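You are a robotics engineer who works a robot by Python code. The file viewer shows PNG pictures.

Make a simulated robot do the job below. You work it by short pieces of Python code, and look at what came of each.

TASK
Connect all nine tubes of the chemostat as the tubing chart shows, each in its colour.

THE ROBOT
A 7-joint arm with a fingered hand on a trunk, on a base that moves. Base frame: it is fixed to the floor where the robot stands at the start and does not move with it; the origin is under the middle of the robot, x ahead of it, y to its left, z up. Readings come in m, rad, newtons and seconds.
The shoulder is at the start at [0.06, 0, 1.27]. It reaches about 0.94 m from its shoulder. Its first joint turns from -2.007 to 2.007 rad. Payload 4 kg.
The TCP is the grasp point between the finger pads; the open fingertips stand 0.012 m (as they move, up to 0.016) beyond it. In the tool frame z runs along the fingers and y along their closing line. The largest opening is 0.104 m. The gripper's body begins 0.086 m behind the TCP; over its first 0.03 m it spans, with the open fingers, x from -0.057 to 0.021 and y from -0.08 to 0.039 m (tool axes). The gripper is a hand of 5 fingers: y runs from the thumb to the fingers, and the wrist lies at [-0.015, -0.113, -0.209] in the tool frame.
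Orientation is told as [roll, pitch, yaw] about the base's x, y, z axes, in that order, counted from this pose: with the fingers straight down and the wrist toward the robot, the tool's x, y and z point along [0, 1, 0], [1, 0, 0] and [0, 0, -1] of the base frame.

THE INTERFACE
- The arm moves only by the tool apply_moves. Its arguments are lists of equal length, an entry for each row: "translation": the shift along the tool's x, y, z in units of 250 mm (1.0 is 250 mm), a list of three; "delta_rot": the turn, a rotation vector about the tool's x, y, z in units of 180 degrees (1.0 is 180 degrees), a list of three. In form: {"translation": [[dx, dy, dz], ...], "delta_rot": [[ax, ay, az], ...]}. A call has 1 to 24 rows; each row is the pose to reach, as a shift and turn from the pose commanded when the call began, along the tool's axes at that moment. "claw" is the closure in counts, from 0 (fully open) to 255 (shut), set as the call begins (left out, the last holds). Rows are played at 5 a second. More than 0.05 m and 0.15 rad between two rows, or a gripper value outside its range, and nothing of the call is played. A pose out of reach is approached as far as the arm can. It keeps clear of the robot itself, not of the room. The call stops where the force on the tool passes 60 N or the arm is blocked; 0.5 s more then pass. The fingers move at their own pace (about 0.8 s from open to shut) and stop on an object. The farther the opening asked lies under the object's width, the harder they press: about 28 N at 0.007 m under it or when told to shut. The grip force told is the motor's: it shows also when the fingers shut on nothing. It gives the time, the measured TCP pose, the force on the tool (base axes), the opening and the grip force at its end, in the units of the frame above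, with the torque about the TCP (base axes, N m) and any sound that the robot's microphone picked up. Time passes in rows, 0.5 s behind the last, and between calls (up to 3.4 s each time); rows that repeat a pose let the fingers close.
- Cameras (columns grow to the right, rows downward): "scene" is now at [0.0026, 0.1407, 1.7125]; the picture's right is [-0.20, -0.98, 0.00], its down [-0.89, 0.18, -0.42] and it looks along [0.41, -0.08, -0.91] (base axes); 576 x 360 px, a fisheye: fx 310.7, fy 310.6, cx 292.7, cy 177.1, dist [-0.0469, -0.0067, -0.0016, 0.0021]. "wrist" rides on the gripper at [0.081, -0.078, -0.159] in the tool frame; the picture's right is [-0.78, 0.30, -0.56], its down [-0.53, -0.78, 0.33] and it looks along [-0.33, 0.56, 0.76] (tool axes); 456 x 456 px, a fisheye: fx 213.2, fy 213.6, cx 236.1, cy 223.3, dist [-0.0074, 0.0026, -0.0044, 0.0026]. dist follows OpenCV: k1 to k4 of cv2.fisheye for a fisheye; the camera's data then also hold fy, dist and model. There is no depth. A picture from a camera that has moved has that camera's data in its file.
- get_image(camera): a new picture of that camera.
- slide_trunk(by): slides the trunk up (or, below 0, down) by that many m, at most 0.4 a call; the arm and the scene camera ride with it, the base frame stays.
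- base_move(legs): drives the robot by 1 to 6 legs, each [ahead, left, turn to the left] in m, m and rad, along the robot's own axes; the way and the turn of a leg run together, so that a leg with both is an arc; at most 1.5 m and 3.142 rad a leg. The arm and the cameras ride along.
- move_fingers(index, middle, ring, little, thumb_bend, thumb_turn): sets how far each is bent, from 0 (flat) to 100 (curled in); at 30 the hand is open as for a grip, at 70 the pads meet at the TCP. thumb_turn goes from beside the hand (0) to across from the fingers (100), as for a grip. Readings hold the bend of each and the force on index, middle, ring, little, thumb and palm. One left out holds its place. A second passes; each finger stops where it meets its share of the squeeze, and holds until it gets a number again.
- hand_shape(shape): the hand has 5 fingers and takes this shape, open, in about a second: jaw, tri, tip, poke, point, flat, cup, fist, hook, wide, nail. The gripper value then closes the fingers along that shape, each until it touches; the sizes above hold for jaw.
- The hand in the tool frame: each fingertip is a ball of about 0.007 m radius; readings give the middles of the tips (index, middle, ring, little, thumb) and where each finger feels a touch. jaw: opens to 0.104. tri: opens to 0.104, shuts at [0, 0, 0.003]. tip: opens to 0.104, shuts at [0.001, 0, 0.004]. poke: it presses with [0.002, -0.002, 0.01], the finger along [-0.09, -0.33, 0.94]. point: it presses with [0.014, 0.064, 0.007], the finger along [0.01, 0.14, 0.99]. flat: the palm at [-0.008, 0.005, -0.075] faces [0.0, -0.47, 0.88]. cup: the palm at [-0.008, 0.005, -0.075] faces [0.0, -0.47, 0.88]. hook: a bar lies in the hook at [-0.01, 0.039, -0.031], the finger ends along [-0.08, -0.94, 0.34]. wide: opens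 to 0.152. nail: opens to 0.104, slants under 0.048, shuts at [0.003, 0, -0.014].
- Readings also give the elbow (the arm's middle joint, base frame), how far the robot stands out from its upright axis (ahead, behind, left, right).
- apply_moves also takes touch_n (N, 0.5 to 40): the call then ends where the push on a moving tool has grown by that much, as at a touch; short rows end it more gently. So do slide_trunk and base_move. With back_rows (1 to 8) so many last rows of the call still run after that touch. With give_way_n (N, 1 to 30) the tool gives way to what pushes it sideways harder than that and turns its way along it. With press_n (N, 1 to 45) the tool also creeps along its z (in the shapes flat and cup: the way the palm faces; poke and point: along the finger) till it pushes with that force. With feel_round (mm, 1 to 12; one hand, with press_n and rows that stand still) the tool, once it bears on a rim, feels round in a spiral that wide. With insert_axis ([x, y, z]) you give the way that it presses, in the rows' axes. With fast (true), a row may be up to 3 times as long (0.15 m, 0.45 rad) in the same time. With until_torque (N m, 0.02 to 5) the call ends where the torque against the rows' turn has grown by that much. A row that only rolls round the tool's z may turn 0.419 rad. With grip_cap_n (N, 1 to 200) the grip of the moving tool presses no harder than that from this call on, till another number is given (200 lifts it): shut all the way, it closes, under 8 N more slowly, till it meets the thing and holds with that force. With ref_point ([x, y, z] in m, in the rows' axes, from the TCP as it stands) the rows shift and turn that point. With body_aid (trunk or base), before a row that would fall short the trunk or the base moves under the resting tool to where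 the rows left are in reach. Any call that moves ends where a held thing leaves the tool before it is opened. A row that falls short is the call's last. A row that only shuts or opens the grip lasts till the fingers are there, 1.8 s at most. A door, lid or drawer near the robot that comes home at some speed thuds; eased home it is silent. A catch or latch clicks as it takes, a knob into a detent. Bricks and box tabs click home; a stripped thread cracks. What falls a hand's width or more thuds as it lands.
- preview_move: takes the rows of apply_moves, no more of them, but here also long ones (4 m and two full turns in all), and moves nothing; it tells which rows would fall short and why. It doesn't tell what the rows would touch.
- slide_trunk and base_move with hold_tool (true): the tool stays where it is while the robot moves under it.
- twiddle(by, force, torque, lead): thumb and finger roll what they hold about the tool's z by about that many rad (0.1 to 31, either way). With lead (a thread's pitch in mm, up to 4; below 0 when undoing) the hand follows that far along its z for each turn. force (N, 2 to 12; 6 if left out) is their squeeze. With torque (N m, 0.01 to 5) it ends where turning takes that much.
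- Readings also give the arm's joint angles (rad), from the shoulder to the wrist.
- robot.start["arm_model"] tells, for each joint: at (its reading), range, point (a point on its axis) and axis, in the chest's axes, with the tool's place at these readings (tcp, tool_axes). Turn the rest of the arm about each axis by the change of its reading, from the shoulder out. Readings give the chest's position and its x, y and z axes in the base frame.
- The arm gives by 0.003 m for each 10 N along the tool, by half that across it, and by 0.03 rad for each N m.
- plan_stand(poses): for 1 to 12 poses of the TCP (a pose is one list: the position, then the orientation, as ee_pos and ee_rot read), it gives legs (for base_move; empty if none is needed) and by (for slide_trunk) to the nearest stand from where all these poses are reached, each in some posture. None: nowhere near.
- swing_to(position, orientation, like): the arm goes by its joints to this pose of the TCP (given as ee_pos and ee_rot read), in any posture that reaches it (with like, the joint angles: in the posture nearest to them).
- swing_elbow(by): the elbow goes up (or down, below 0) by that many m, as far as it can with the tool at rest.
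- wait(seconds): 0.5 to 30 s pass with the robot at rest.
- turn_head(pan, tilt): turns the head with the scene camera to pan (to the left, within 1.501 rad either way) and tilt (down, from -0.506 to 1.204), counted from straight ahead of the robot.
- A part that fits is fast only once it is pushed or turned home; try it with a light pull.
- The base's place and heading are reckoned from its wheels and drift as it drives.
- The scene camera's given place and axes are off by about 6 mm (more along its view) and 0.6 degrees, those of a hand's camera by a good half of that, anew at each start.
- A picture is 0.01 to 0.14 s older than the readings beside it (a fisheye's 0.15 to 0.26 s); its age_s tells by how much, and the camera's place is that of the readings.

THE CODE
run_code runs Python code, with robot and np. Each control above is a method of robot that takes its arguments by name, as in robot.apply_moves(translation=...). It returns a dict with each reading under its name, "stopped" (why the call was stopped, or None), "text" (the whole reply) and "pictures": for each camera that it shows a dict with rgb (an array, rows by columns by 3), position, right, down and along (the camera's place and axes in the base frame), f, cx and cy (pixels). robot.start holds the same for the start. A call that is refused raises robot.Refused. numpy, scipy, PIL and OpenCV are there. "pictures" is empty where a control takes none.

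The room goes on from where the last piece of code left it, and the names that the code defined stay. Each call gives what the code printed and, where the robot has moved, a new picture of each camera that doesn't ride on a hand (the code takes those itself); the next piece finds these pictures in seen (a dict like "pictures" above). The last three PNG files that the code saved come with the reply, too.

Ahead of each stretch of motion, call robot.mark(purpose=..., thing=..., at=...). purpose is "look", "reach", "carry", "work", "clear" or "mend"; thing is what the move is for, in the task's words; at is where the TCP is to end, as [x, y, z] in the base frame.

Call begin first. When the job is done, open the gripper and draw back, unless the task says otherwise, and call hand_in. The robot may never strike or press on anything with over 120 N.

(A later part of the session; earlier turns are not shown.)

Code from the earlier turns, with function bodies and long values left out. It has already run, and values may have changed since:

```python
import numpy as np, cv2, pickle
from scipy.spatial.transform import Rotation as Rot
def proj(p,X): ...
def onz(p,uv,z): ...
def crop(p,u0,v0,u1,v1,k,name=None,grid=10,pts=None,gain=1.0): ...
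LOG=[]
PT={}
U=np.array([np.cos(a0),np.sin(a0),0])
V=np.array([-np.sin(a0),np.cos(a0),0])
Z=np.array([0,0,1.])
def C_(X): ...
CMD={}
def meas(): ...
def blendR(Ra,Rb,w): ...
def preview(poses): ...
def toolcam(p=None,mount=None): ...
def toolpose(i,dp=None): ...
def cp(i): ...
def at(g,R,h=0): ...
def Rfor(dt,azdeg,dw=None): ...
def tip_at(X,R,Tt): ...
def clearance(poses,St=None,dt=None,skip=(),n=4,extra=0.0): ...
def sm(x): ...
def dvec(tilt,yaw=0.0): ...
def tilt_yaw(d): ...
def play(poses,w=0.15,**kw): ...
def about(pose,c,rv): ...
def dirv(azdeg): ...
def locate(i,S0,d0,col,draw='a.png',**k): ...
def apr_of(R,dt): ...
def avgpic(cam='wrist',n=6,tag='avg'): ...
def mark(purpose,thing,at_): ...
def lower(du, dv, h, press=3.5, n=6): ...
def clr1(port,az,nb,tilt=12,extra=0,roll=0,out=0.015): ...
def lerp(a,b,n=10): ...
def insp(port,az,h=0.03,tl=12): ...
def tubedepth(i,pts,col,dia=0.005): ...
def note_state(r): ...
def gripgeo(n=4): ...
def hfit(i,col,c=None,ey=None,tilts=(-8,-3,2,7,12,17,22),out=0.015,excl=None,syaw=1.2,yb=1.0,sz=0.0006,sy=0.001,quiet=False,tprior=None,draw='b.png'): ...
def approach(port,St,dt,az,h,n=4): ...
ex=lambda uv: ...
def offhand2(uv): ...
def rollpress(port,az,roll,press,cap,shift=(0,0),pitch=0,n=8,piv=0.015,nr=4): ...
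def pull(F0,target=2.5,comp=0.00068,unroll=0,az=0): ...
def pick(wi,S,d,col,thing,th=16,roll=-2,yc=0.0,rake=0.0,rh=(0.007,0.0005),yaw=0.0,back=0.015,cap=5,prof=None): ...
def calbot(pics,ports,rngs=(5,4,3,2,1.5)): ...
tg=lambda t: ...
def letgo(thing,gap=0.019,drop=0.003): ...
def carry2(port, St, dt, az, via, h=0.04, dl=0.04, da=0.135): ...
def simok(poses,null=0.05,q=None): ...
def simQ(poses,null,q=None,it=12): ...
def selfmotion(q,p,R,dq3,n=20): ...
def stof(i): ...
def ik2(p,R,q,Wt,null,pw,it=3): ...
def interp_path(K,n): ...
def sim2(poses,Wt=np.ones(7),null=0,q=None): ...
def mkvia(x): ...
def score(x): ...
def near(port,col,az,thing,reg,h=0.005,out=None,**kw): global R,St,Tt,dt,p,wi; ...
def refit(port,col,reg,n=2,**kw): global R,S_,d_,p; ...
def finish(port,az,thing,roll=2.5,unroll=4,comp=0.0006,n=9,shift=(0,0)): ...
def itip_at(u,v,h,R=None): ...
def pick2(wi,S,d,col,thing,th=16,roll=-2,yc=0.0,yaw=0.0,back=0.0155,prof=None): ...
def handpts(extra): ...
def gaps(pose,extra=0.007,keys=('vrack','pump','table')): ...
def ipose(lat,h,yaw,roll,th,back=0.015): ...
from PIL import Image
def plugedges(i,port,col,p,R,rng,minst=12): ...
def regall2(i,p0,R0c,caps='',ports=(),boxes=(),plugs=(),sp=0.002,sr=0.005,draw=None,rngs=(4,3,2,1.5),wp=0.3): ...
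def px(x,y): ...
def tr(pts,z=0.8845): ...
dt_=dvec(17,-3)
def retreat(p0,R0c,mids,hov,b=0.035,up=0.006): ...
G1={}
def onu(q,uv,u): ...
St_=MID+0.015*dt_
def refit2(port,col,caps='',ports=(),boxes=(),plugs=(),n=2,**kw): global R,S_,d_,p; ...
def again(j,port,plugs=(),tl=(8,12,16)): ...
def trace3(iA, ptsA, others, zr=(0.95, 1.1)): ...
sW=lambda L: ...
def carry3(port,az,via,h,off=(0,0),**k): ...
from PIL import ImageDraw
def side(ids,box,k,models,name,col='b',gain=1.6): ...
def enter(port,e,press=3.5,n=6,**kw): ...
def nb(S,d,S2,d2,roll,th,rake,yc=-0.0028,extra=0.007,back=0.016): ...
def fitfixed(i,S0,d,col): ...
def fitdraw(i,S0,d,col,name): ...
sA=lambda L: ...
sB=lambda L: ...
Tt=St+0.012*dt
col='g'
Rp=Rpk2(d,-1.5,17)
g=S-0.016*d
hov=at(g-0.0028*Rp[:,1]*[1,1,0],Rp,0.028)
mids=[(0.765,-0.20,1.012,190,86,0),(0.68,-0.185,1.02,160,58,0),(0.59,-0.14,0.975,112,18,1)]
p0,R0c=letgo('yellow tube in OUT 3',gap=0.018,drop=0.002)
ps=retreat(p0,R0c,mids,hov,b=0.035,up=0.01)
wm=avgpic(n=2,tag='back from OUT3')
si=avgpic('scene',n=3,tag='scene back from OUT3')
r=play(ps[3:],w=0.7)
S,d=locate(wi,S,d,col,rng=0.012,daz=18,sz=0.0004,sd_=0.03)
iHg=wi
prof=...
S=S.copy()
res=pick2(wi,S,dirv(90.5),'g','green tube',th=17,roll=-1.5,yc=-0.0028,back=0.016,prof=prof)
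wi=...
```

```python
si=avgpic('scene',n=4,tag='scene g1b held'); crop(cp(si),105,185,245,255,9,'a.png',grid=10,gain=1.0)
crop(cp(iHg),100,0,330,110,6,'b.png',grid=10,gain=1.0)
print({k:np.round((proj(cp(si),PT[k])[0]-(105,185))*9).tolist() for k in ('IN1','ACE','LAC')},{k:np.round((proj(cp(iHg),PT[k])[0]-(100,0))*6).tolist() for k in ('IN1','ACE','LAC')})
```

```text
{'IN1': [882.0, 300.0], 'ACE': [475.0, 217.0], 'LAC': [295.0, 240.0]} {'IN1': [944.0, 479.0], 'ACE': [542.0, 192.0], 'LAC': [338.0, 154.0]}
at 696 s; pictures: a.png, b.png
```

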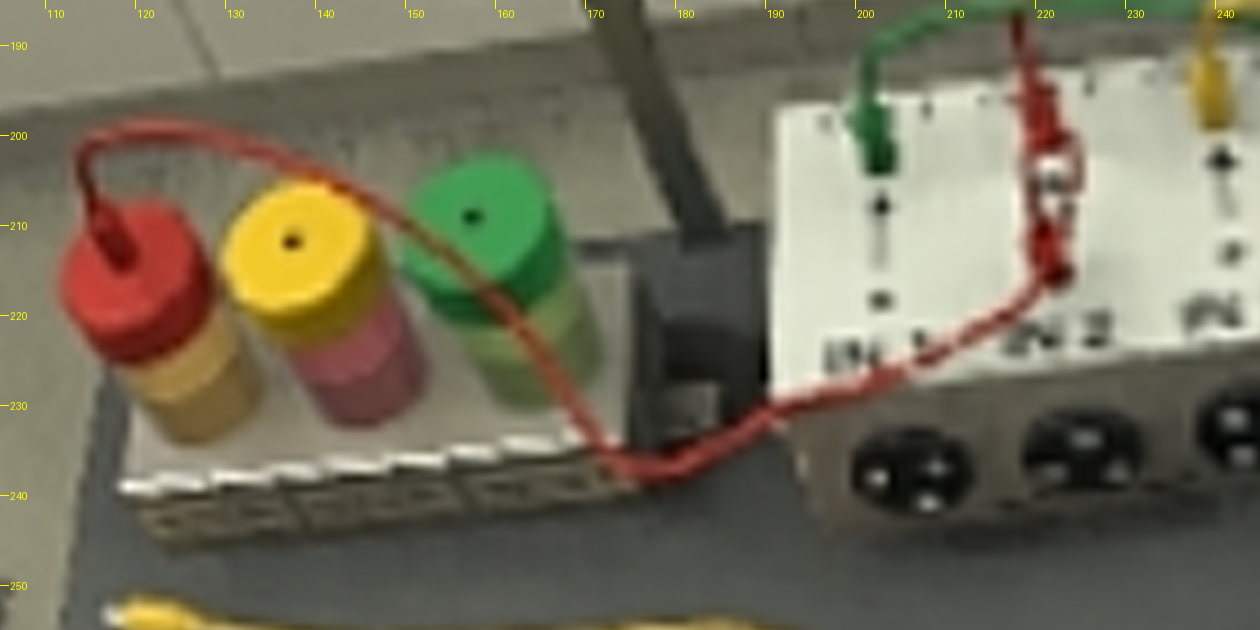

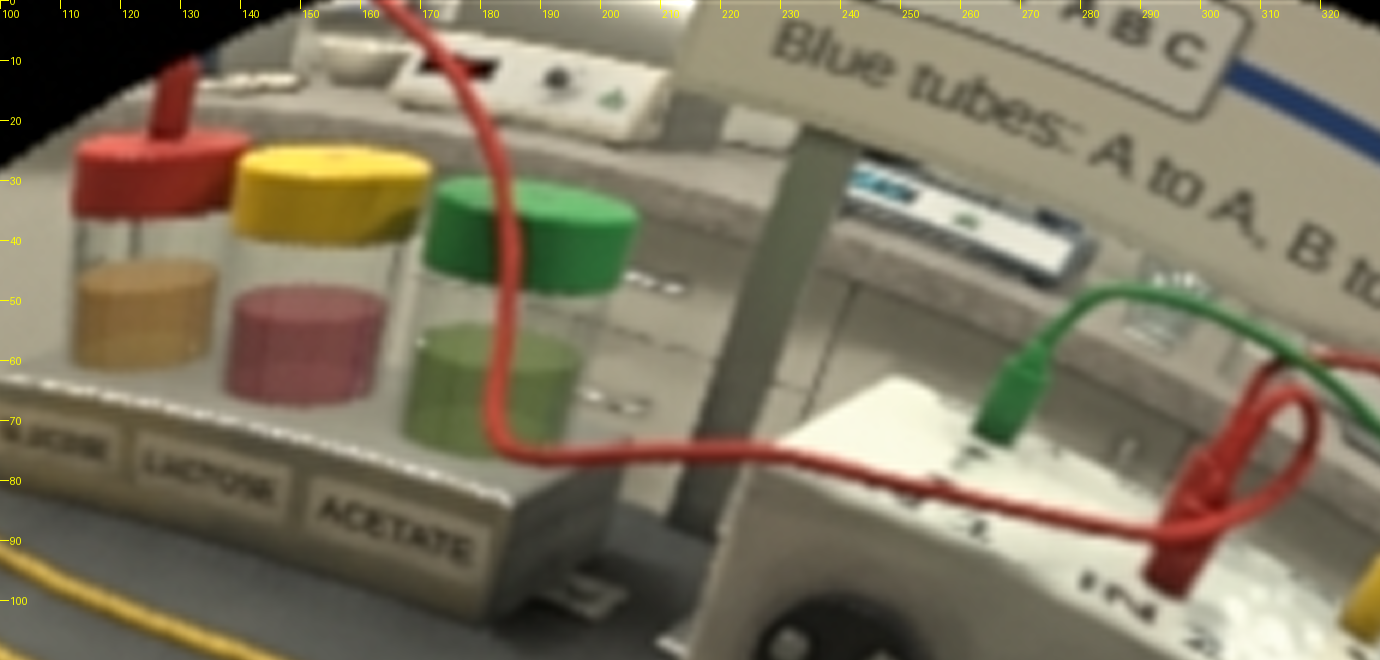

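```python
sA=lambda L:[(105+x/9,185+y/9) for x,y in L]; sB=lambda L:[(100+x/6,y/6) for x,y in L]
TR=trace3(si,sA([(300,168),(370,205),(430,250),(490,298),(545,360),(590,435),(650,470),(720,442),(790,408),(870,385),(930,357),(1000,318),(1035,285)]),{iHg:sB([(385,0),(440,55),(485,125),(505,200),(510,280),(500,360),(495,425),(520,455),(600,455),(700,450),(790,458),(880,480),(960,500),(1060,522),(1160,535),(1230,520),(1290,480),(1312,430)])},zr=(0.9,1.1))
print(np.round(apr_of(CMD['R'],dt_),1),C_(CMD['p']))
for az in (0,-6,-12): print(az,end=' '); clearance([insp('IN1',az,-0.012,15)],n=5)
AZ=-6
via=[(0.07,0.553,-0.13,0.893,94.5,1,2),(0.25,0.595,-0.125,0.965,108,16,1),(0.55,0.665,-0.09,1.03,142,55,0),(0.82,0.755,-0.062,1.045,169,85,0)]
poses=carry3('IN1',AZ,via,0.036,dl=0.042,da=0.135); print(len(poses)); clearance(poses,St_,dt_,n=4); Q,e=sim2(poses); print(np.round(Q[::2],2),e); pv=preview(poses)
```

```text
[0.822 0.126 1.048] res 0.3
[0.813 0.104 1.035] res 0.3
[0.798 0.083 1.026] res 0.3
[0.792 0.068 1.005] res 0.1
[0.787 0.057 0.975] res 0.1
[0.754 0.039 0.974] res 0.1
[0.753 0.024 0.953] res 0.3
[ 0.754 -0.004  0.963] res 0.2
[ 0.758 -0.03   0.971] res 0.1
[ 0.76  -0.059  0.976] res 0.3
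[ 0.766 -0.08   0.979] res 0.4
[ 0.774 -0.105  0.984] res 0.3
[ 0.782 -0.118  0.989] res 0.1
[93.5  0.1  2.4] [ 0.5446 -0.1284  0.871 ]
0 clearance: ['pump/itip row0 8mm', 'plug IN2/tprox row0 9mm', 'table/cam row0 38mm', 'plug OUT1/itip row0 47mm', 'plug OUT2/tprox row0 55mm']
-6 clearance: ['pump/itip row0 8mm', 'plug IN2/tprox row0 11mm', 'table/cam row0 38mm', 'plug OUT1/itip row0 45mm', 'plug OUT2/tprox row0 59mm']
-12 clearance: ['pump/itip row0 8mm', 'plug IN2/tprox row0 14mm', 'table/cam row0 38mm', 'plug OUT1/itip row0 44mm', 'bA/ipip row0 63mm']
start [93.5  0.1  2.4] end mismatch 0.0 0.0
20
clearance: ['table/plug row0 9mm', 'plug IN2/tprox row19 28mm', 'pump/plugtip row19 36mm', 'plug OUT1/plug row19 50mm']
[[-0.21  1.16  0.42  2.32  0.35 -1.1   0.05]
 [-0.19  0.98  0.44  2.34  0.42 -0.92 -0.03]
 [-0.31  0.71  0.35  2.28  0.65 -0.61 -0.37]
 [-0.51  0.6   0.18  2.21  0.89 -0.47 -0.75]
 [-0.67  0.58  0.06  2.15  1.04 -0.46 -1.07]
 [-0.76  0.59  0.01  2.12  1.02 -0.53 -1.25]
 [-0.78  0.63 -0.01  2.1   0.85 -0.63 -1.3 ]
 [-0.77  0.69 -0.02  2.09  0.6  -0.77 -1.3 ]
 [-0.74  0.78 -0.06  2.06  0.33 -0.94 -1.29]
 [-0.64  0.91 -0.12  1.94  0.04 -1.05 -1.25]
 [-0.6   0.97 -0.13  1.85 -0.03 -1.05 -1.22]] 7.860523741091348e-12
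20 rows; every row is in reach
fingertips at the last pose, as now bent (base frame): [[0.765, 0.252, 1.033], [0.734, 0.228, 1.056], [0.733, 0.225, 1.074], [0.731, 0.223, 1.087], [0.771, 0.228, 1.033]]
at 696 s; pictures: scene
```

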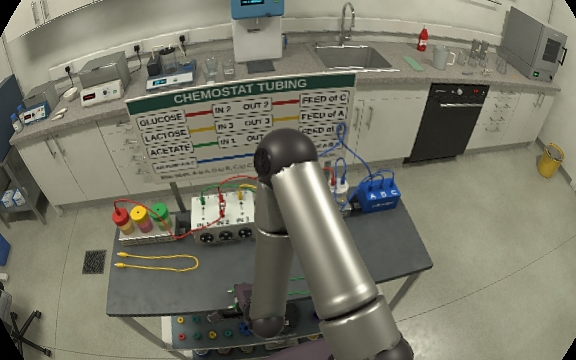

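```python
mark('carry','green tube to IN 1',insp('IN1',AZ,-0.012)[0])
r=play(poses,claw=255,grip_cap_n=13,w=0.7)
wi=avgpic(n=4,tag='over IN1'); crop(cp(wi),0,0,456,456,2,'w.png')
if r['width']>0.003:
    St,dt=hfit(wi,'g',*gripgeo(2),tilts=(-30,-18,-6,2,10,18,26,34))
    LM=('',(),['pump'],[('OUT2','r'),('IN2','r'),('OUT1','g')])
    p,R=regall2(wi,CMD['p'],CMD['R'],*LM,draw='a.png'); print('tip-port',C_(p+R@(St+0.012*dt)-PT['IN1'])*1000,C_(R@dt))
```

```text
t 700.8 uvz [ 0.815  -0.0625  1.0311] F(uvz) [-0.1  0.4  0.2] w 0.0077 g 6.2 ff [5.4, 0.0, 0.0, 0.0, 5.4, 0.1] q [-0.6   0.97 -0.13  1.85 -0.03 -1.05 -1.23] stop None ['touch: [[0.0039, 0.0053, -0.0137], -, -, -, [0.0021, -0.0079, -0.0134]]']
   err mm [ 0.4 -0.2 -0.1] mrad [ 6.7  0.8 -4.5]
  start -30: tilt -22.2 yaw 2.2 out 16.0 tip [ 28.4   0.7 -23.7] prior [ 1.3 -0.6  0.2  0. ] score 1.69
  start -18: tilt -21.8 yaw 2.2 out 16.0 tip [ 28.4   0.6 -23.5] prior [ 1.3 -0.6  0.2  0. ] score 1.66
  start -6: tilt -2.5 yaw 0.8 out 13.5 tip [ 28.2  -1.3 -13.8] prior [0.1 0.4 0.1 0. ] score 0.49
  start 2: tilt -2.5 yaw 0.8 out 13.5 tip [ 28.1  -1.3 -13.8] prior [0.1 0.4 0.1 0. ] score 0.49
  start 10: tilt -2.3 yaw 0.8 out 13.5 tip [ 28.2  -1.3 -13.7] prior [0.1 0.4 0.1 0. ] score 0.51
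  start 18: tilt 39.3 yaw -1.8 out 14.1 tip [23.1 -0.3  3.5] prior [ 2.3 -0.7 -0.1  0. ] score 1.60
  start 26: tilt 37.1 yaw -1.0 out 13.9 tip [23.4 -1.8  2.7] prior [ 0.4 -0.   0.5  0. ] score 1.35
  start 34: tilt 37.0 yaw -1.1 out 13.9 tip [23.4 -1.8  2.7] prior [ 0.4 -0.   0.5  0. ] score 1.36
best tilt -2.5 yaw 0.8 tip [ 28.1  -1.3 -13.8] score 0.49
regall2 shift [ 0.7 -0.  -0.6] mrad [ 5.7 -3.2 11.3] sd [0.22 0.11 0.13] cost 0.91 n 192 {}
tip-port [-5.1322  2.2873 38.5454] [-0.3203  0.11   -0.9409]
at 703 s; pictures: scene, w.png, b.png, a.png
```

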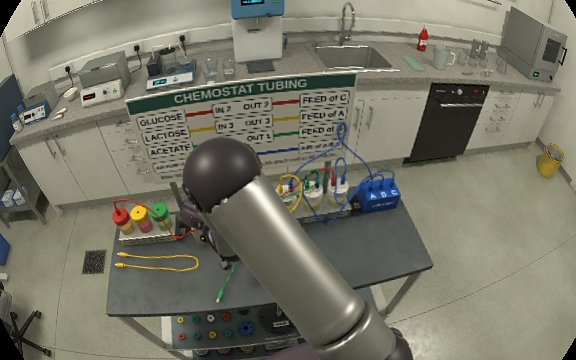

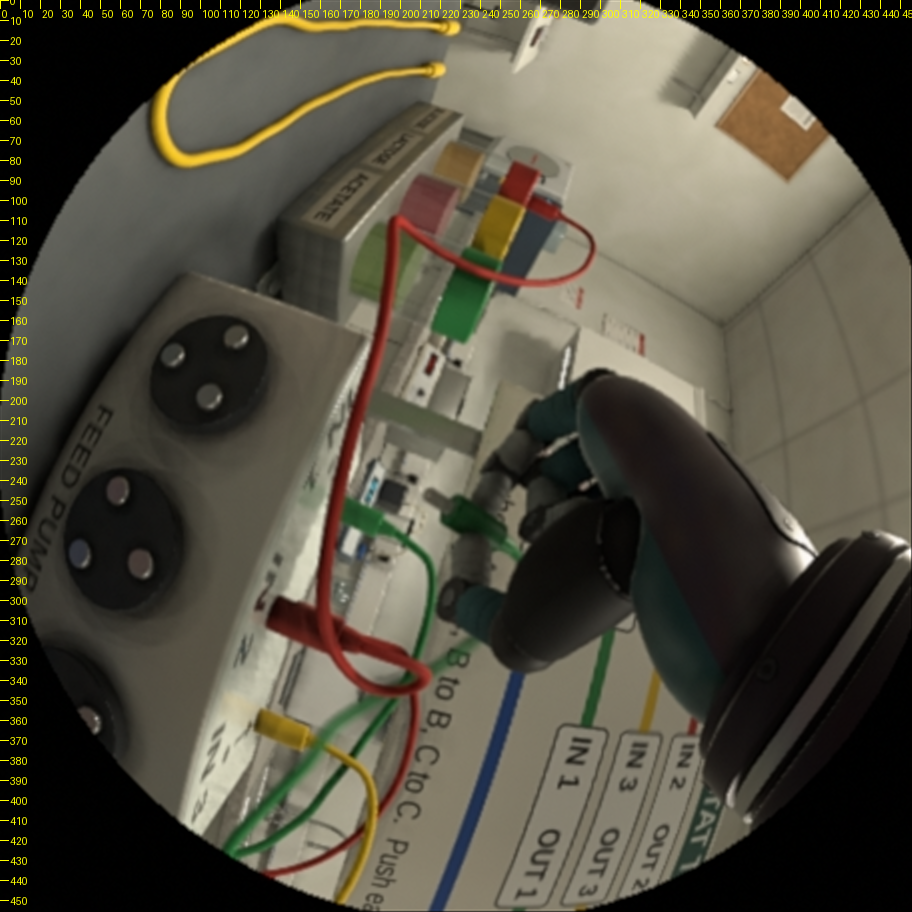

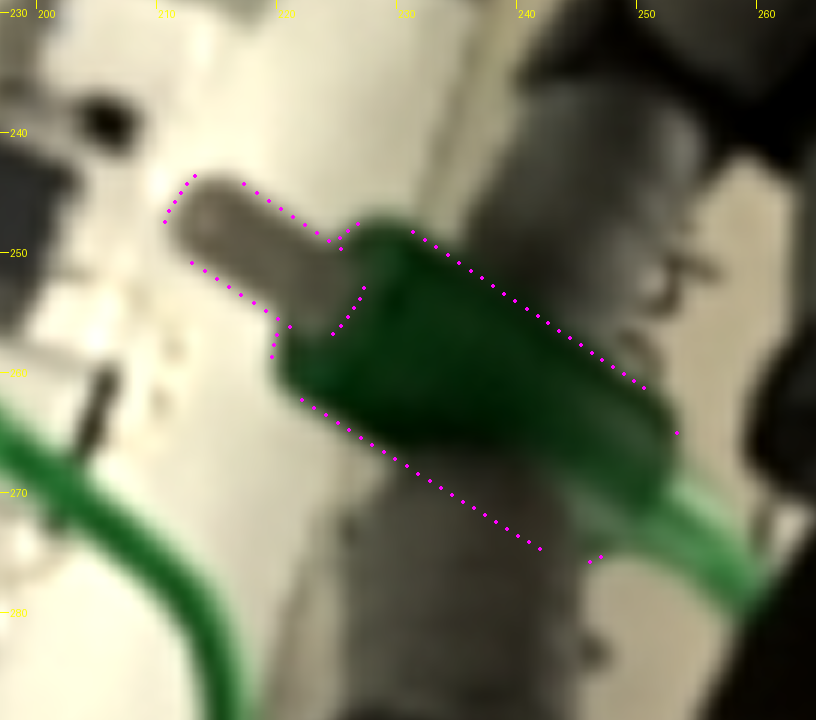

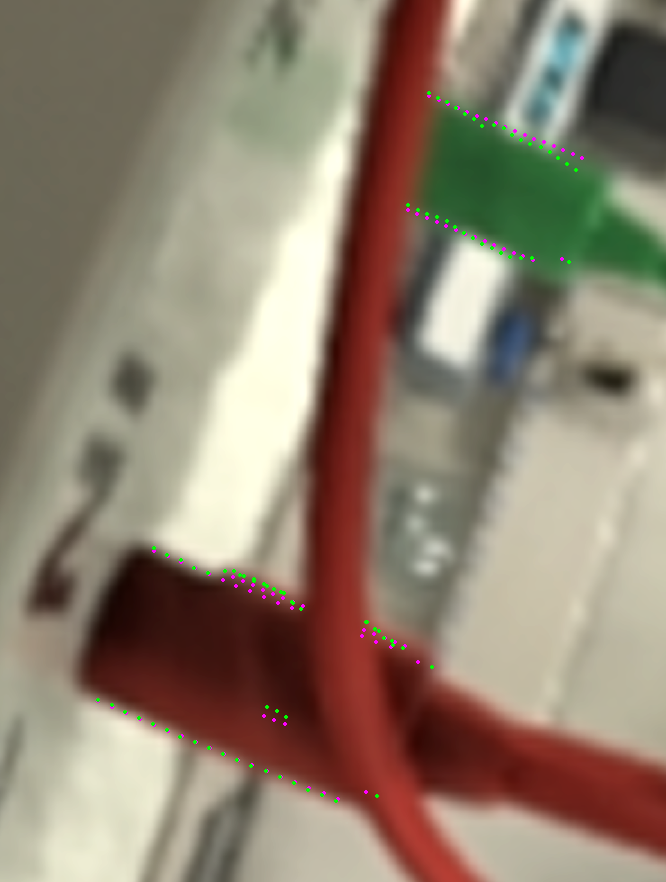

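```python
def near2(port,col,az,thing,hand_tilt,h=0.006,n=6,yaw=None):
    global wi,Tt
    CMD['p']=p.copy(); CMD['R']=blendR(CMD['R'],R,0.7); R0c=CMD['R'].copy(); Tt=St+0.012*dt
    Ri=Rfor(dvec(hand_tilt,tilt_yaw(dt)[1] if yaw is None else yaw),az); cur=CMD['p']+R0c@Tt-PT[port]; end=h*Z; poses=[]
    n=max(n,int(np.ceil(Rot.from_matrix(Ri@R0c.T).magnitude()/0.07)))
    for f in np.linspace(0,1,n+1)[1:]:
        o=cur+(end-cur)*np.where(np.abs(Z)>0.5,sm(f),sm(min(1,f*1.3))); poses.append(tip_at(PT[port]+o,blendR(R0c,Ri,sm(f)),Tt))
    poses.append(poses[-1]); clearance(poses+[tip_at(PT[port]-0.004*Z,Ri,Tt)],n=4); print('plug dir',C_(Ri@dt))
    mark('work',thing,insp(port,az,-0.012)[0])
    r=play(poses,w=0); wi=avgpic(n=4,tag=port+' near'); crop(cp(wi),100,100,340,360,4,'w.png',grid=50,gain=1.1); return r
iOv=wi
r=near2('IN1','g',AZ,'green tube into IN 1',6.0,h=0.007)
refit2('IN1','g',*LM)
print('first grip',np.round(C_(p+R@Tt-PT['IN1'])*1000,1))
pa,Ra=regall2(wi,CMD['p'],CMD['R'],'',(),['pump']); print('box only',np.round(C_(pa+Ra@Tt-PT['IN1'])*1000,1),'readings',np.round(C_(meas()[0]+meas()[1]@Tt-PT['IN1'])*1000,1))
```

```text
clearance: ['plug IN2/tprox row4 10mm', 'pump/iprox row7 13mm', 'table/cam row7 19mm', 'plug OUT1/itip row3 43mm']
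plug dir [-0.1467  0.0154 -0.9891]
t 705.1 uvz [ 0.8154 -0.063   1.004 ] F(uvz) [-0.  -0.6  0.2] w 0.0077 g 6.3 ff [5.4, 0.0, 0.0, 0.1, 5.3, 0.1] q [-0.66  1.13 -0.17  1.79  0.06 -1.25 -1.39] stop None ['touch: [[0.0033, 0.0055, -0.014], -, -, -, [0.0027, -0.0077, -0.014]]']
   err mm [-0.8 -0.7  1.5] mrad [-7.9 -5.2 -8.9]
regall2 shift [-1.6  0.5  0.4] mrad [-6.4 -2.3  3. ] sd [0.38 0.15 0.19] cost 0.53 n 96 {}
[  3.   -1.2 -13.8] [0.    0.995 0.097]
  start -6: tilt -8.4 yaw 2.4 out 13.9 tip [ 28.6  -0.5 -16.9] prior [ 0.9 -0.2  0.4  0. ] score 1.29
  start -2: tilt -8.5 yaw 2.3 out 13.9 tip [ 28.5  -0.5 -17. ] prior [ 0.9 -0.2  0.4  0. ] score 1.30
  start 0: tilt 11.2 yaw 0.3 out 13.3 tip [27.8 -2.8 -8.1] prior [-0.5  0.2  0.4  0. ] score 1.56
best tilt -8.4 yaw 2.4 tip [ 28.6  -0.5 -16.9] score 1.29
tip-port [-4.5868  1.4128  7.2109] [-0.2426  0.0462 -0.969 ]
first grip [-1.5  0.3  7.3]
regall2 shift [-0.9  1.   0.6] mrad [-5.4 -3.8 -0.2] sd [0.99 1.73 0.41] cost 0.45 n 60 {}
box only [-0.8  0.8  7.6] readings [-0.8 -0.8  8.4]
at 707 s; pictures: scene, w.png, a.png, b.png
```

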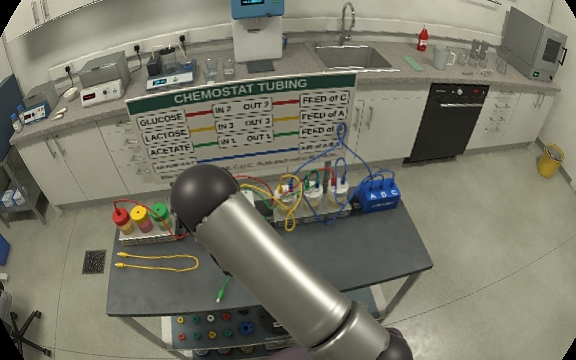

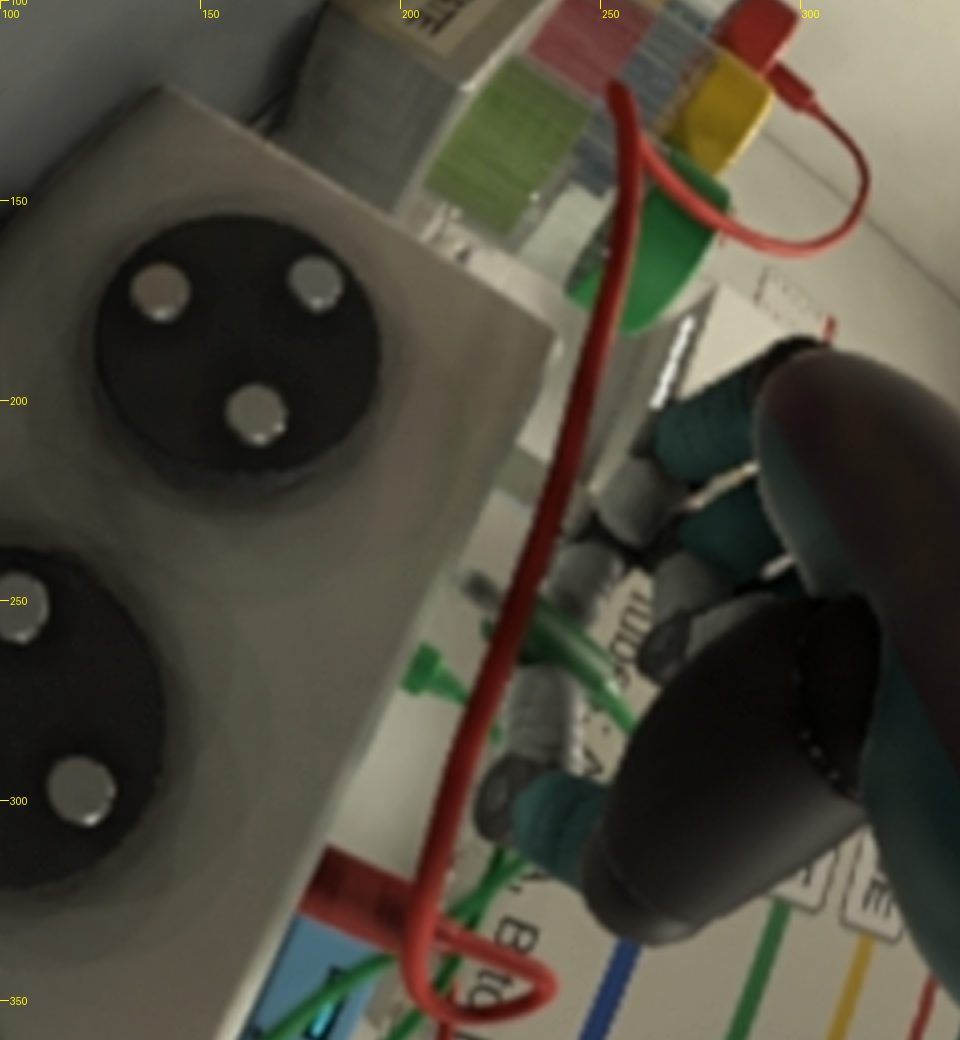

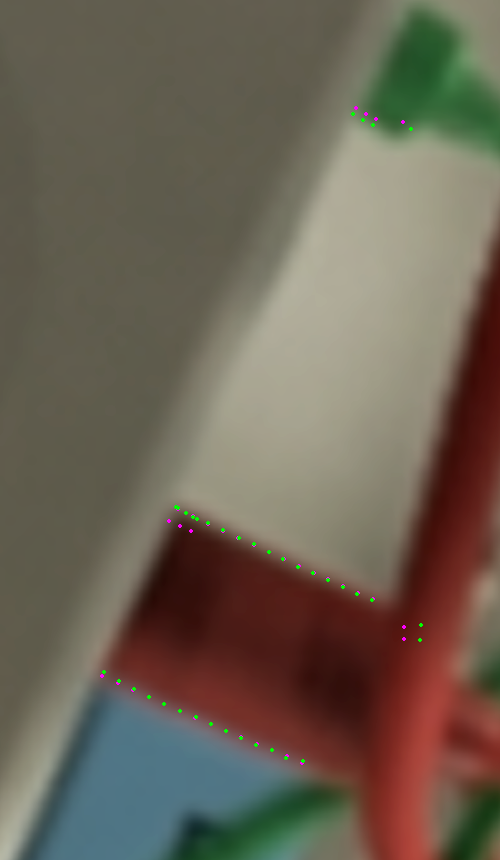

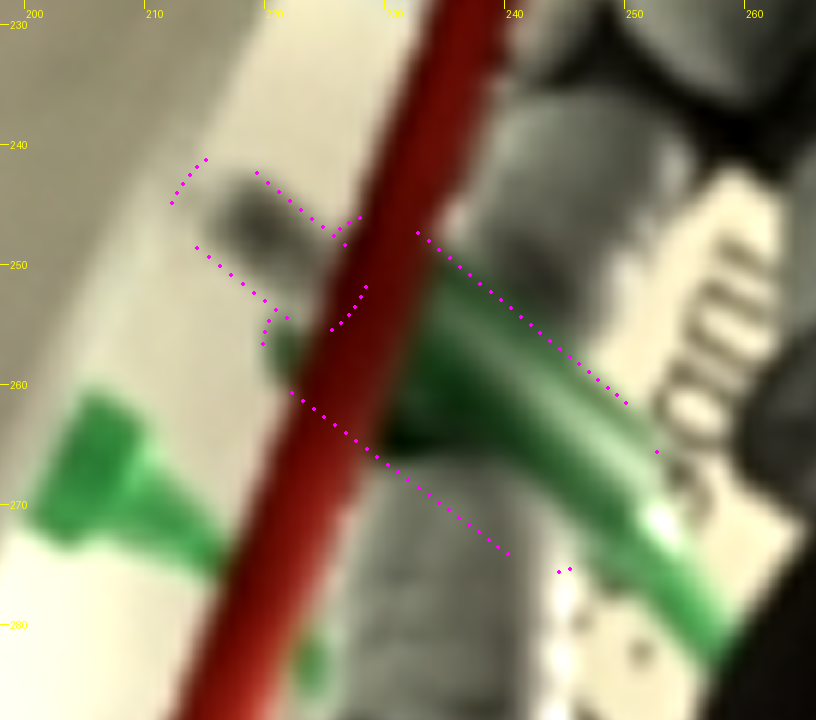

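```python
c_,e_=gripgeo(3); cpin=St-((St-c_)@dt)*dt; out=(St-cpin)@dt; print(np.round(cpin*1000,1),out)
M=[(cpin+out*dvec(t,0.8),dvec(t,0.8)) for t in (-2.5,-8)]
side([iOv,wi],(206,234,264,286),14,M,'b.png',col='g',gain=1.2)
for t in (-2.5,-5,-8): print(t,np.round(C_(p+R@(cpin+(out+0.012)*dvec(t,0.8))-PT['IN1'])*1000,1))
for caps_,bx,pl in (('GLE',['pump'],[('IN2','r')]),('',['pump'],[('IN2','r')]),('GLE',[],[('IN2','r')])):
    pa,Ra=regall2(wi,CMD['p'],CMD['R'],caps_,(),bx,pl); print('   ',caps_,bx,pl,np.round(C_(pa+Ra@Tt-PT['IN1'])*1000,1))
```

```text
[  2.8  -1.6 -12.7] 0.013343829012245331
-2.5 [-1.5  0.3  7.3]
-5 [-2.6  0.4  7.5]
-8 [-3.9  0.5  7.8]
regall2 shift [-1.   0.2  1. ] mrad [ 0.5 -4.8 -7.9] sd [0.28 0.13 0.1 ] cost 0.57 n 146 {}
    GLE ['pump'] [('IN2', 'r')] [-0.9  0.3  7.9]
regall2 shift [-1.5  0.4  0.4] mrad [-5.7 -2.4  0.1] sd [0.39 0.15 0.2 ] cost 0.37 n 90 {}
     ['pump'] [('IN2', 'r')] [-1.4  0.3  7.4]
regall2 shift [0.3 0.3 1.9] mrad [-2.7 -0.5 -3.2] sd [0.43 0.21 0.4 ] cost 0.42 n 91 {}
    GLE [] [('IN2', 'r')] [0.3 0.3 8.8]
at 707 s; pictures: b.png
```

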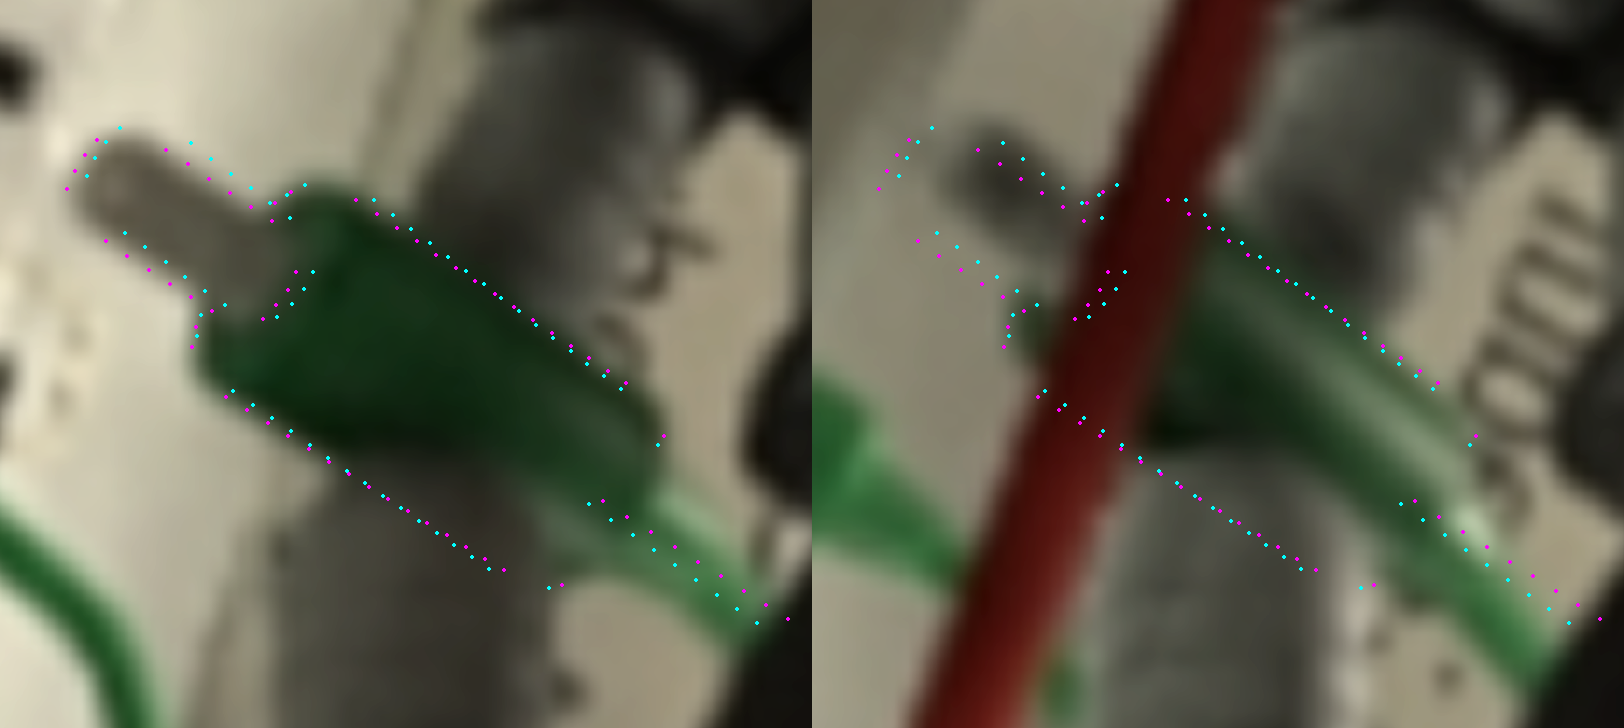

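```python
dt=dvec(-9.5,1.2); St=cpin+out*dt; Tt=St+0.012*dt
LM=('GLE',(),['pump'],[('IN2','r')])
p0,R0c=CMD['p'].copy(),CMD['R'].copy(); sh=0.004*U-0.0005*V
r=play([(p0+f*sh-h*Z,R0c) for f,h in ((0.6,0.0015),(1,0.0035))],w=0)
dep=enter('IN1',np.array([0,0,0.0045]),press=2.5,n=5,claw=255,grip_cap_n=8)
wi=avgpic(n=4,tag='IN1 set')
p,R=regall2(wi,*toolpose(wi)[:2],*LM)
print('tip',np.round(C_(p+R@Tt-PT['IN1'])*1000,1),'grip',np.round(C_(p+R@cpin-PT['IN1'])*1000,1))
side([wi-1,wi],(206,234,264,286),14,[(St,dt)],'b.png',col='g',gain=1.2); crop(cp(wi),100,100,340,360,4,'w.png',grid=50,gain=1.1)
```

```text
t 707.6 uvz [ 0.8185 -0.0619  1.0012] F(uvz) [-0.1 -0.5 -0.3] w 0.008 g 6.0 ff [5.3, 0.0, 0.0, 0.0, 5.2, 0.0] q [-0.66  1.14 -0.17  1.78  0.06 -1.25 -1.38] stop None ['touch: [[0.0027, 0.0045, -0.0144], -, -, -, [0.0026, -0.0078, -0.0145]]']
   err mm [-1.7  0.8  2.2] mrad [-8.5 -3.3 -8.9]
t 709.6 uvz [ 0.8193 -0.0616  0.9956] F(uvz) [1.6 0.7 2.1] w 0.0078 g 7.9 ff [6.6, 0.0, 0.1, 0.1, 6.4, 0.1] q [-0.66  1.16 -0.17  1.77  0.06 -1.25 -1.38] stop None ['mean force: [0.81, 0.54, 2.67]', 'touch: [[0.0029, 0.0052, -0.0138], -, -, -, [0.0024, -0.0066, -0.0144]]']
depth by readings 1.1 mm [0.0033, 0.0099, -0.0141] [0.0011, -0.0134, -0.015] None
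regall2 shift [ 0.8 -0.6  0.3] mrad [ 1.9 -3.1 -2.8] sd [0.28 0.15 0.11] cost 0.61 n 134 {}
tip [0.2 0.7 0.6] grip [ 6.8 -0.2 25. ]
at 710 s; pictures: scene, b.png, w.png
```

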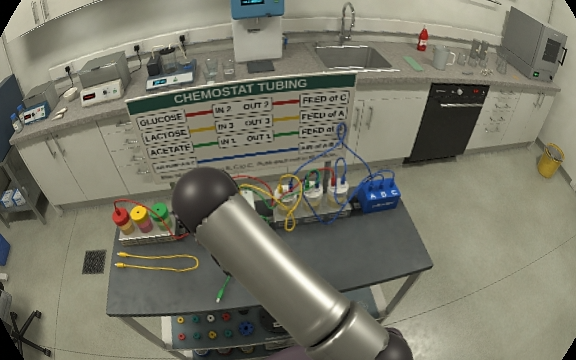

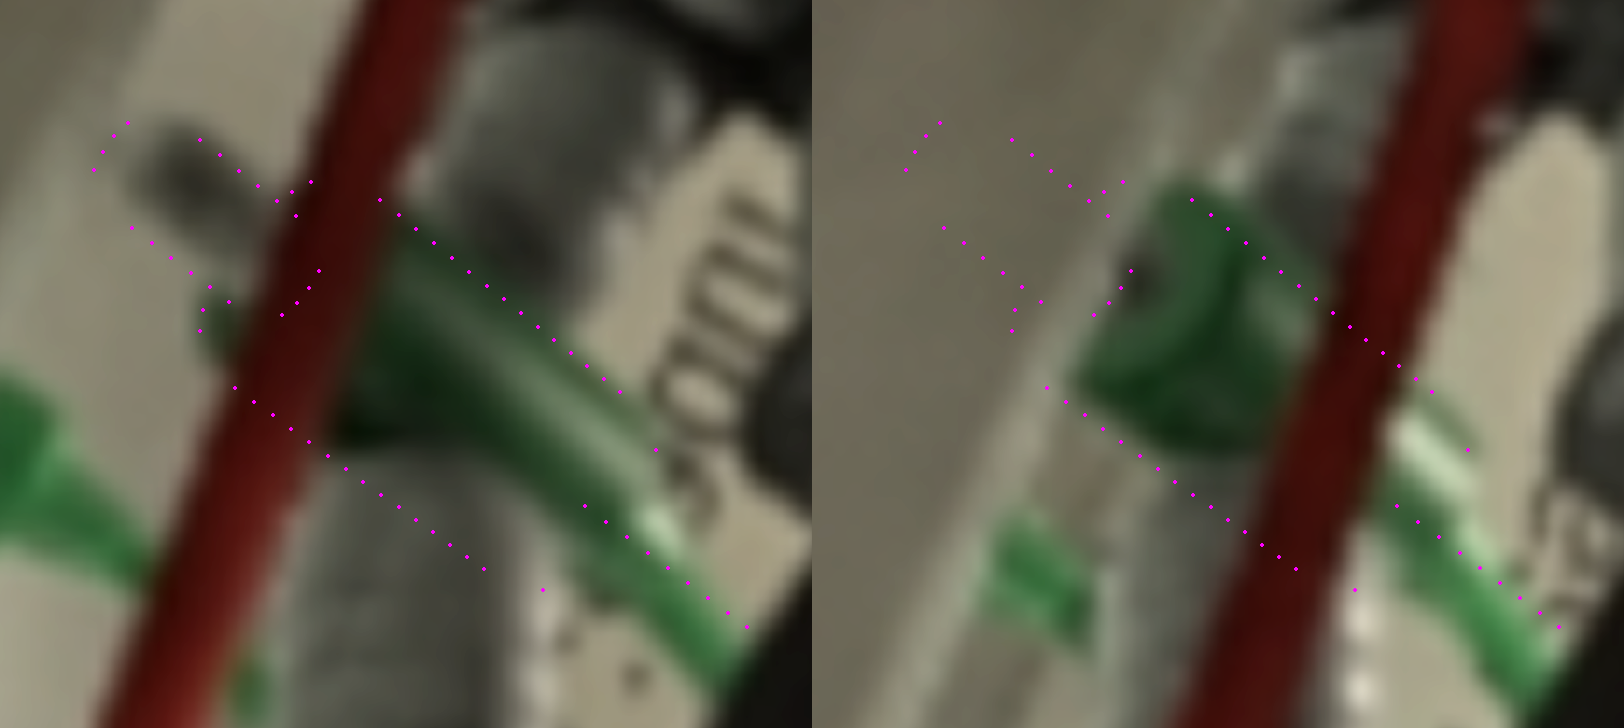

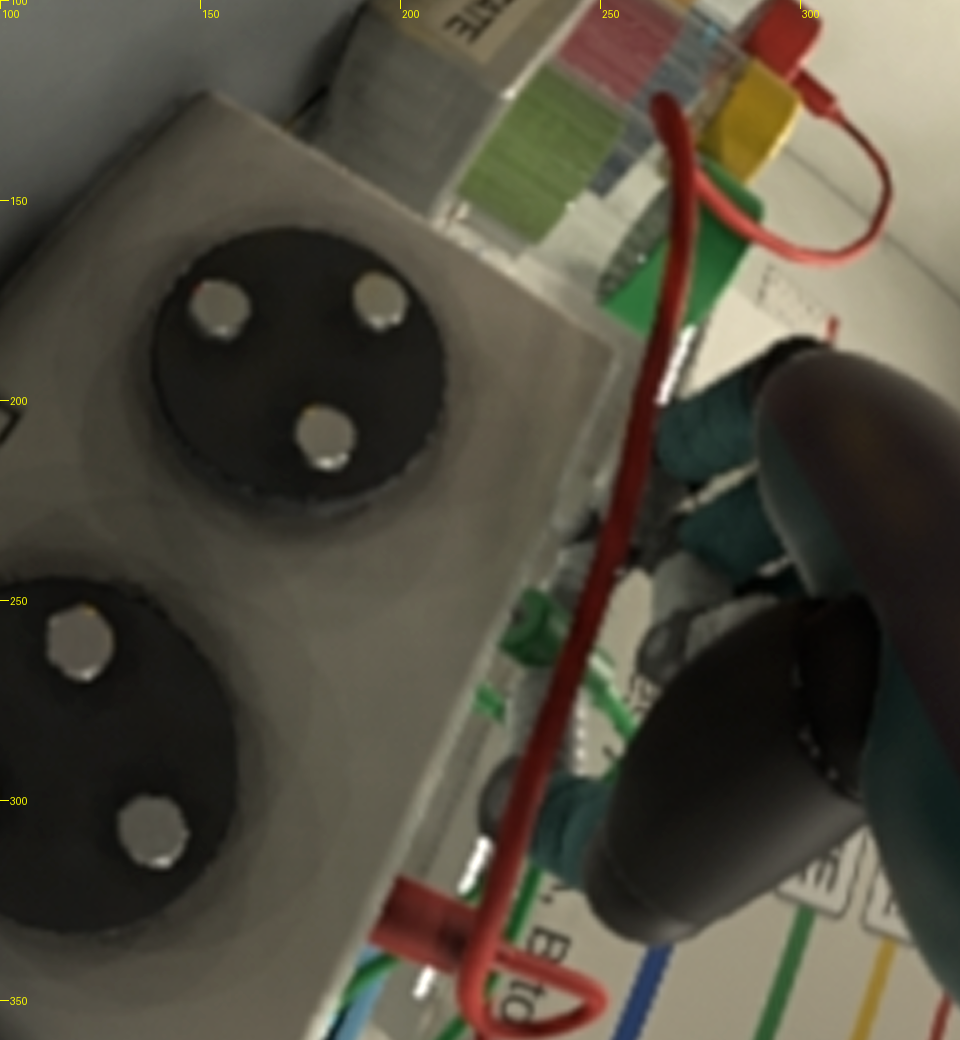

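```python
iSet=wi
def ring(i,S1,d1,r_):
    a=np.cross(d1,[0,1,0]); a/=np.linalg.norm(a); b=np.cross(d1,a); t=np.linspace(0,6.283,40)[:,None]
    return proj(toolcam(LOG[i]),S1+r_*(np.cos(t)*a+np.sin(t)*b))
box=(214,238,264,286); k=12; W=(box[2]-box[0])*k; I=Image.new('RGB',(3*W,(box[3]-box[1])*k))
for j,(t,o) in enumerate(((-12,0.0125),(-16,0.0133),(-20,0.0133))):
    d1=dvec(t,1.2); S1=cpin+o*d1; J=crop(LOG[wi],*box,k,grid=0,gain=1.5); D_=ImageDraw.Draw(J); tc=toolcam(LOG[wi])
    for pts,c in ((ring(wi,S1,d1,0.0066),(255,0,255)),(ring(wi,S1,d1,0.00275),(0,255,255)),(proj(tc,np.array([S1-s*d1 for s in np.arange(0.026,0.040,0.002)])),(255,255,0))):
        for x,y in (pts-box[:2])*k: D_.ellipse([x-1.3,y-1.3,x+1.3,y+1.3],fill=c)
    I.paste(J,(W*j,0)); print(t,o,np.round(C_(p+R@(S1+0.012*d1)-PT['IN1'])*1000,1))
I.save('b.png')
for caps_,bx,pl in (('',['pump'],[('IN2','r')]),('GLE',[],[('IN2','r')])):
    pa,Ra=regall2(wi,*toolpose(wi)[:2],caps_,(),bx,pl); print('   ',caps_,bx,pl,np.round(C_(pa+Ra@cpin-PT['IN1'])*1000,1))
```

```text
-12 0.0125 [-0.6  0.8  1.7]
-16 0.0133 [-2.5  1.   1.5]
-20 0.0133 [-4.1  1.2  2.2]
regall2 shift [-0.1 -0.4 -0. ] mrad [-2.8 -6.2  1.9] sd [0.35 0.15 0.25] cost 0.38 n 75 {}
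     ['pump'] [('IN2', 'r')] [ 5.9 -0.1 24.6]
regall2 shift [ 2.7 -0.5 -0.5] mrad [ 6.8 -1.6  6.1] sd [0.49 0.26 0.36] cost 0.62 n 91 {}
    GLE [] [('IN2', 'r')] [ 8.7 -0.2 24.2]
at 710 s; pictures: b.png
```

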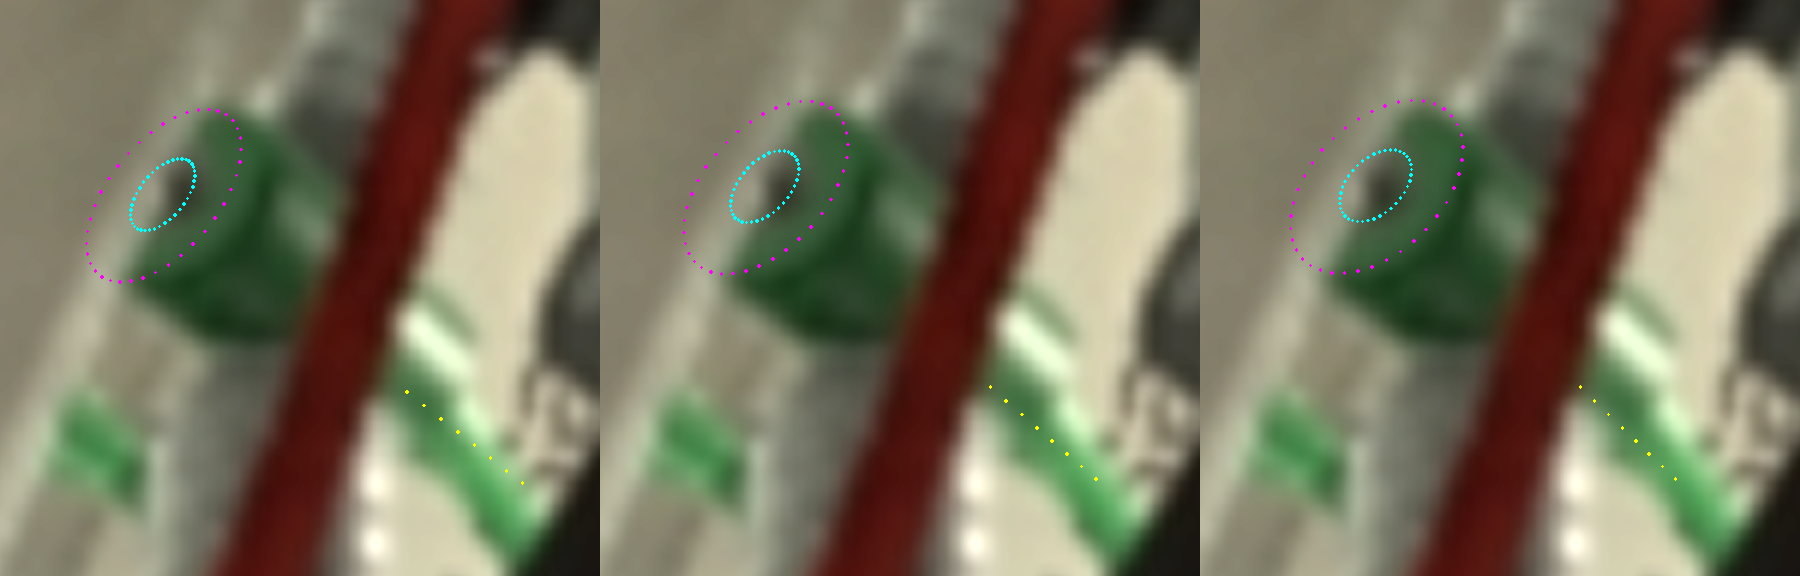

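```python
dt=dvec(-16.5,1.2); St=cpin+0.013*dt; Tt=St+0.012*dt
mark('mend','green tube into IN 1',insp('IN1',AZ,-0.012)[0])
ps0=(CMD['p'].copy(),CMD['R'].copy()); tipw=ps0[0]+ps0[1]@Tt; sh=0.0037*U-0.0007*V; poses=[]
for f,h in ((0.0,0.0035),(0.5,0.0045),(1,0.0045),(1,0.004)):
    a_,b_=about(ps0,tipw,-np.radians(3)*f*dirv(AZ+90)); poses.append((a_+f*sh+h*Z,b_))
r=play(poses,w=0)
z1=meas()[0][2]; print('tip by readings',np.round(C_(meas()[0]+meas()[1]@Tt-PT['IN1'])*1000,1))
dep=enter('IN1',np.array([0,0,0.003]),press=2.5,n=4,claw=255,grip_cap_n=8)
wi=avgpic(n=4,tag='IN1 set2')
p,R=regall2(wi,*toolpose(wi)[:2],*LM)
print('tip',np.round(C_(p+R@Tt-PT['IN1'])*1000,1),'grip',np.round(C_(p+R@cpin-PT['IN1'])*1000,1))
side([wi-1,wi],(206,234,264,286),14,[(St,dt)],'b.png',col='g',gain=1.4); crop(cp(wi),100,100,340,360,4,'w.png',grid=50,gain=1.1)
```

```text
t 710.8 uvz [ 0.8213 -0.063   1.0012] F(uvz) [-0.4  1.  -0.4] w 0.0073 g 3.6 ff [3.9, 0.0, 0.0, 0.0, 3.9, 0.0] q [-0.66  1.18 -0.18  1.76  0.07 -1.3  -1.4 ] stop None ['touch: [[0.0036, 0.0051, -0.0137], -, -, -, [0.0036, -0.0079, -0.0142]]']
   err mm [-1.3  0.3  4.1] mrad [-4.4 -2.8 -4.1]
tip by readings [ 0.6 -0.2  6.5]
t 712.8 uvz [ 0.8202 -0.0636  0.9952] F(uvz) [1.4 0.1 2. ] w 0.0074 g 7.5 ff [6.8, 0.0, 0.0, 0.0, 6.4, 0.0] q [-0.66  1.2  -0.18  1.75  0.07 -1.31 -1.4 ] stop None ['mean force: [1.27, 0.13, 2.78]', 'touch: [[0.0029, 0.0047, -0.013], -, -, -, [0.0018, -0.0072, -0.0142]]']
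depth by readings 3.0 mm [0.0036, 0.0101, -0.0134] [0.0029, -0.0129, -0.0153] None
regall2 shift [ 2.   0.4 -0. ] mrad [ 4.9 -1.6 -3.1] sd [0.29 0.17 0.12] cost 0.66 n 117 {}
tip [ 1.4  0.3 -0.2] grip [ 9.6 -0.8 23.4]
at 713 s; pictures: scene, b.png, w.png
```

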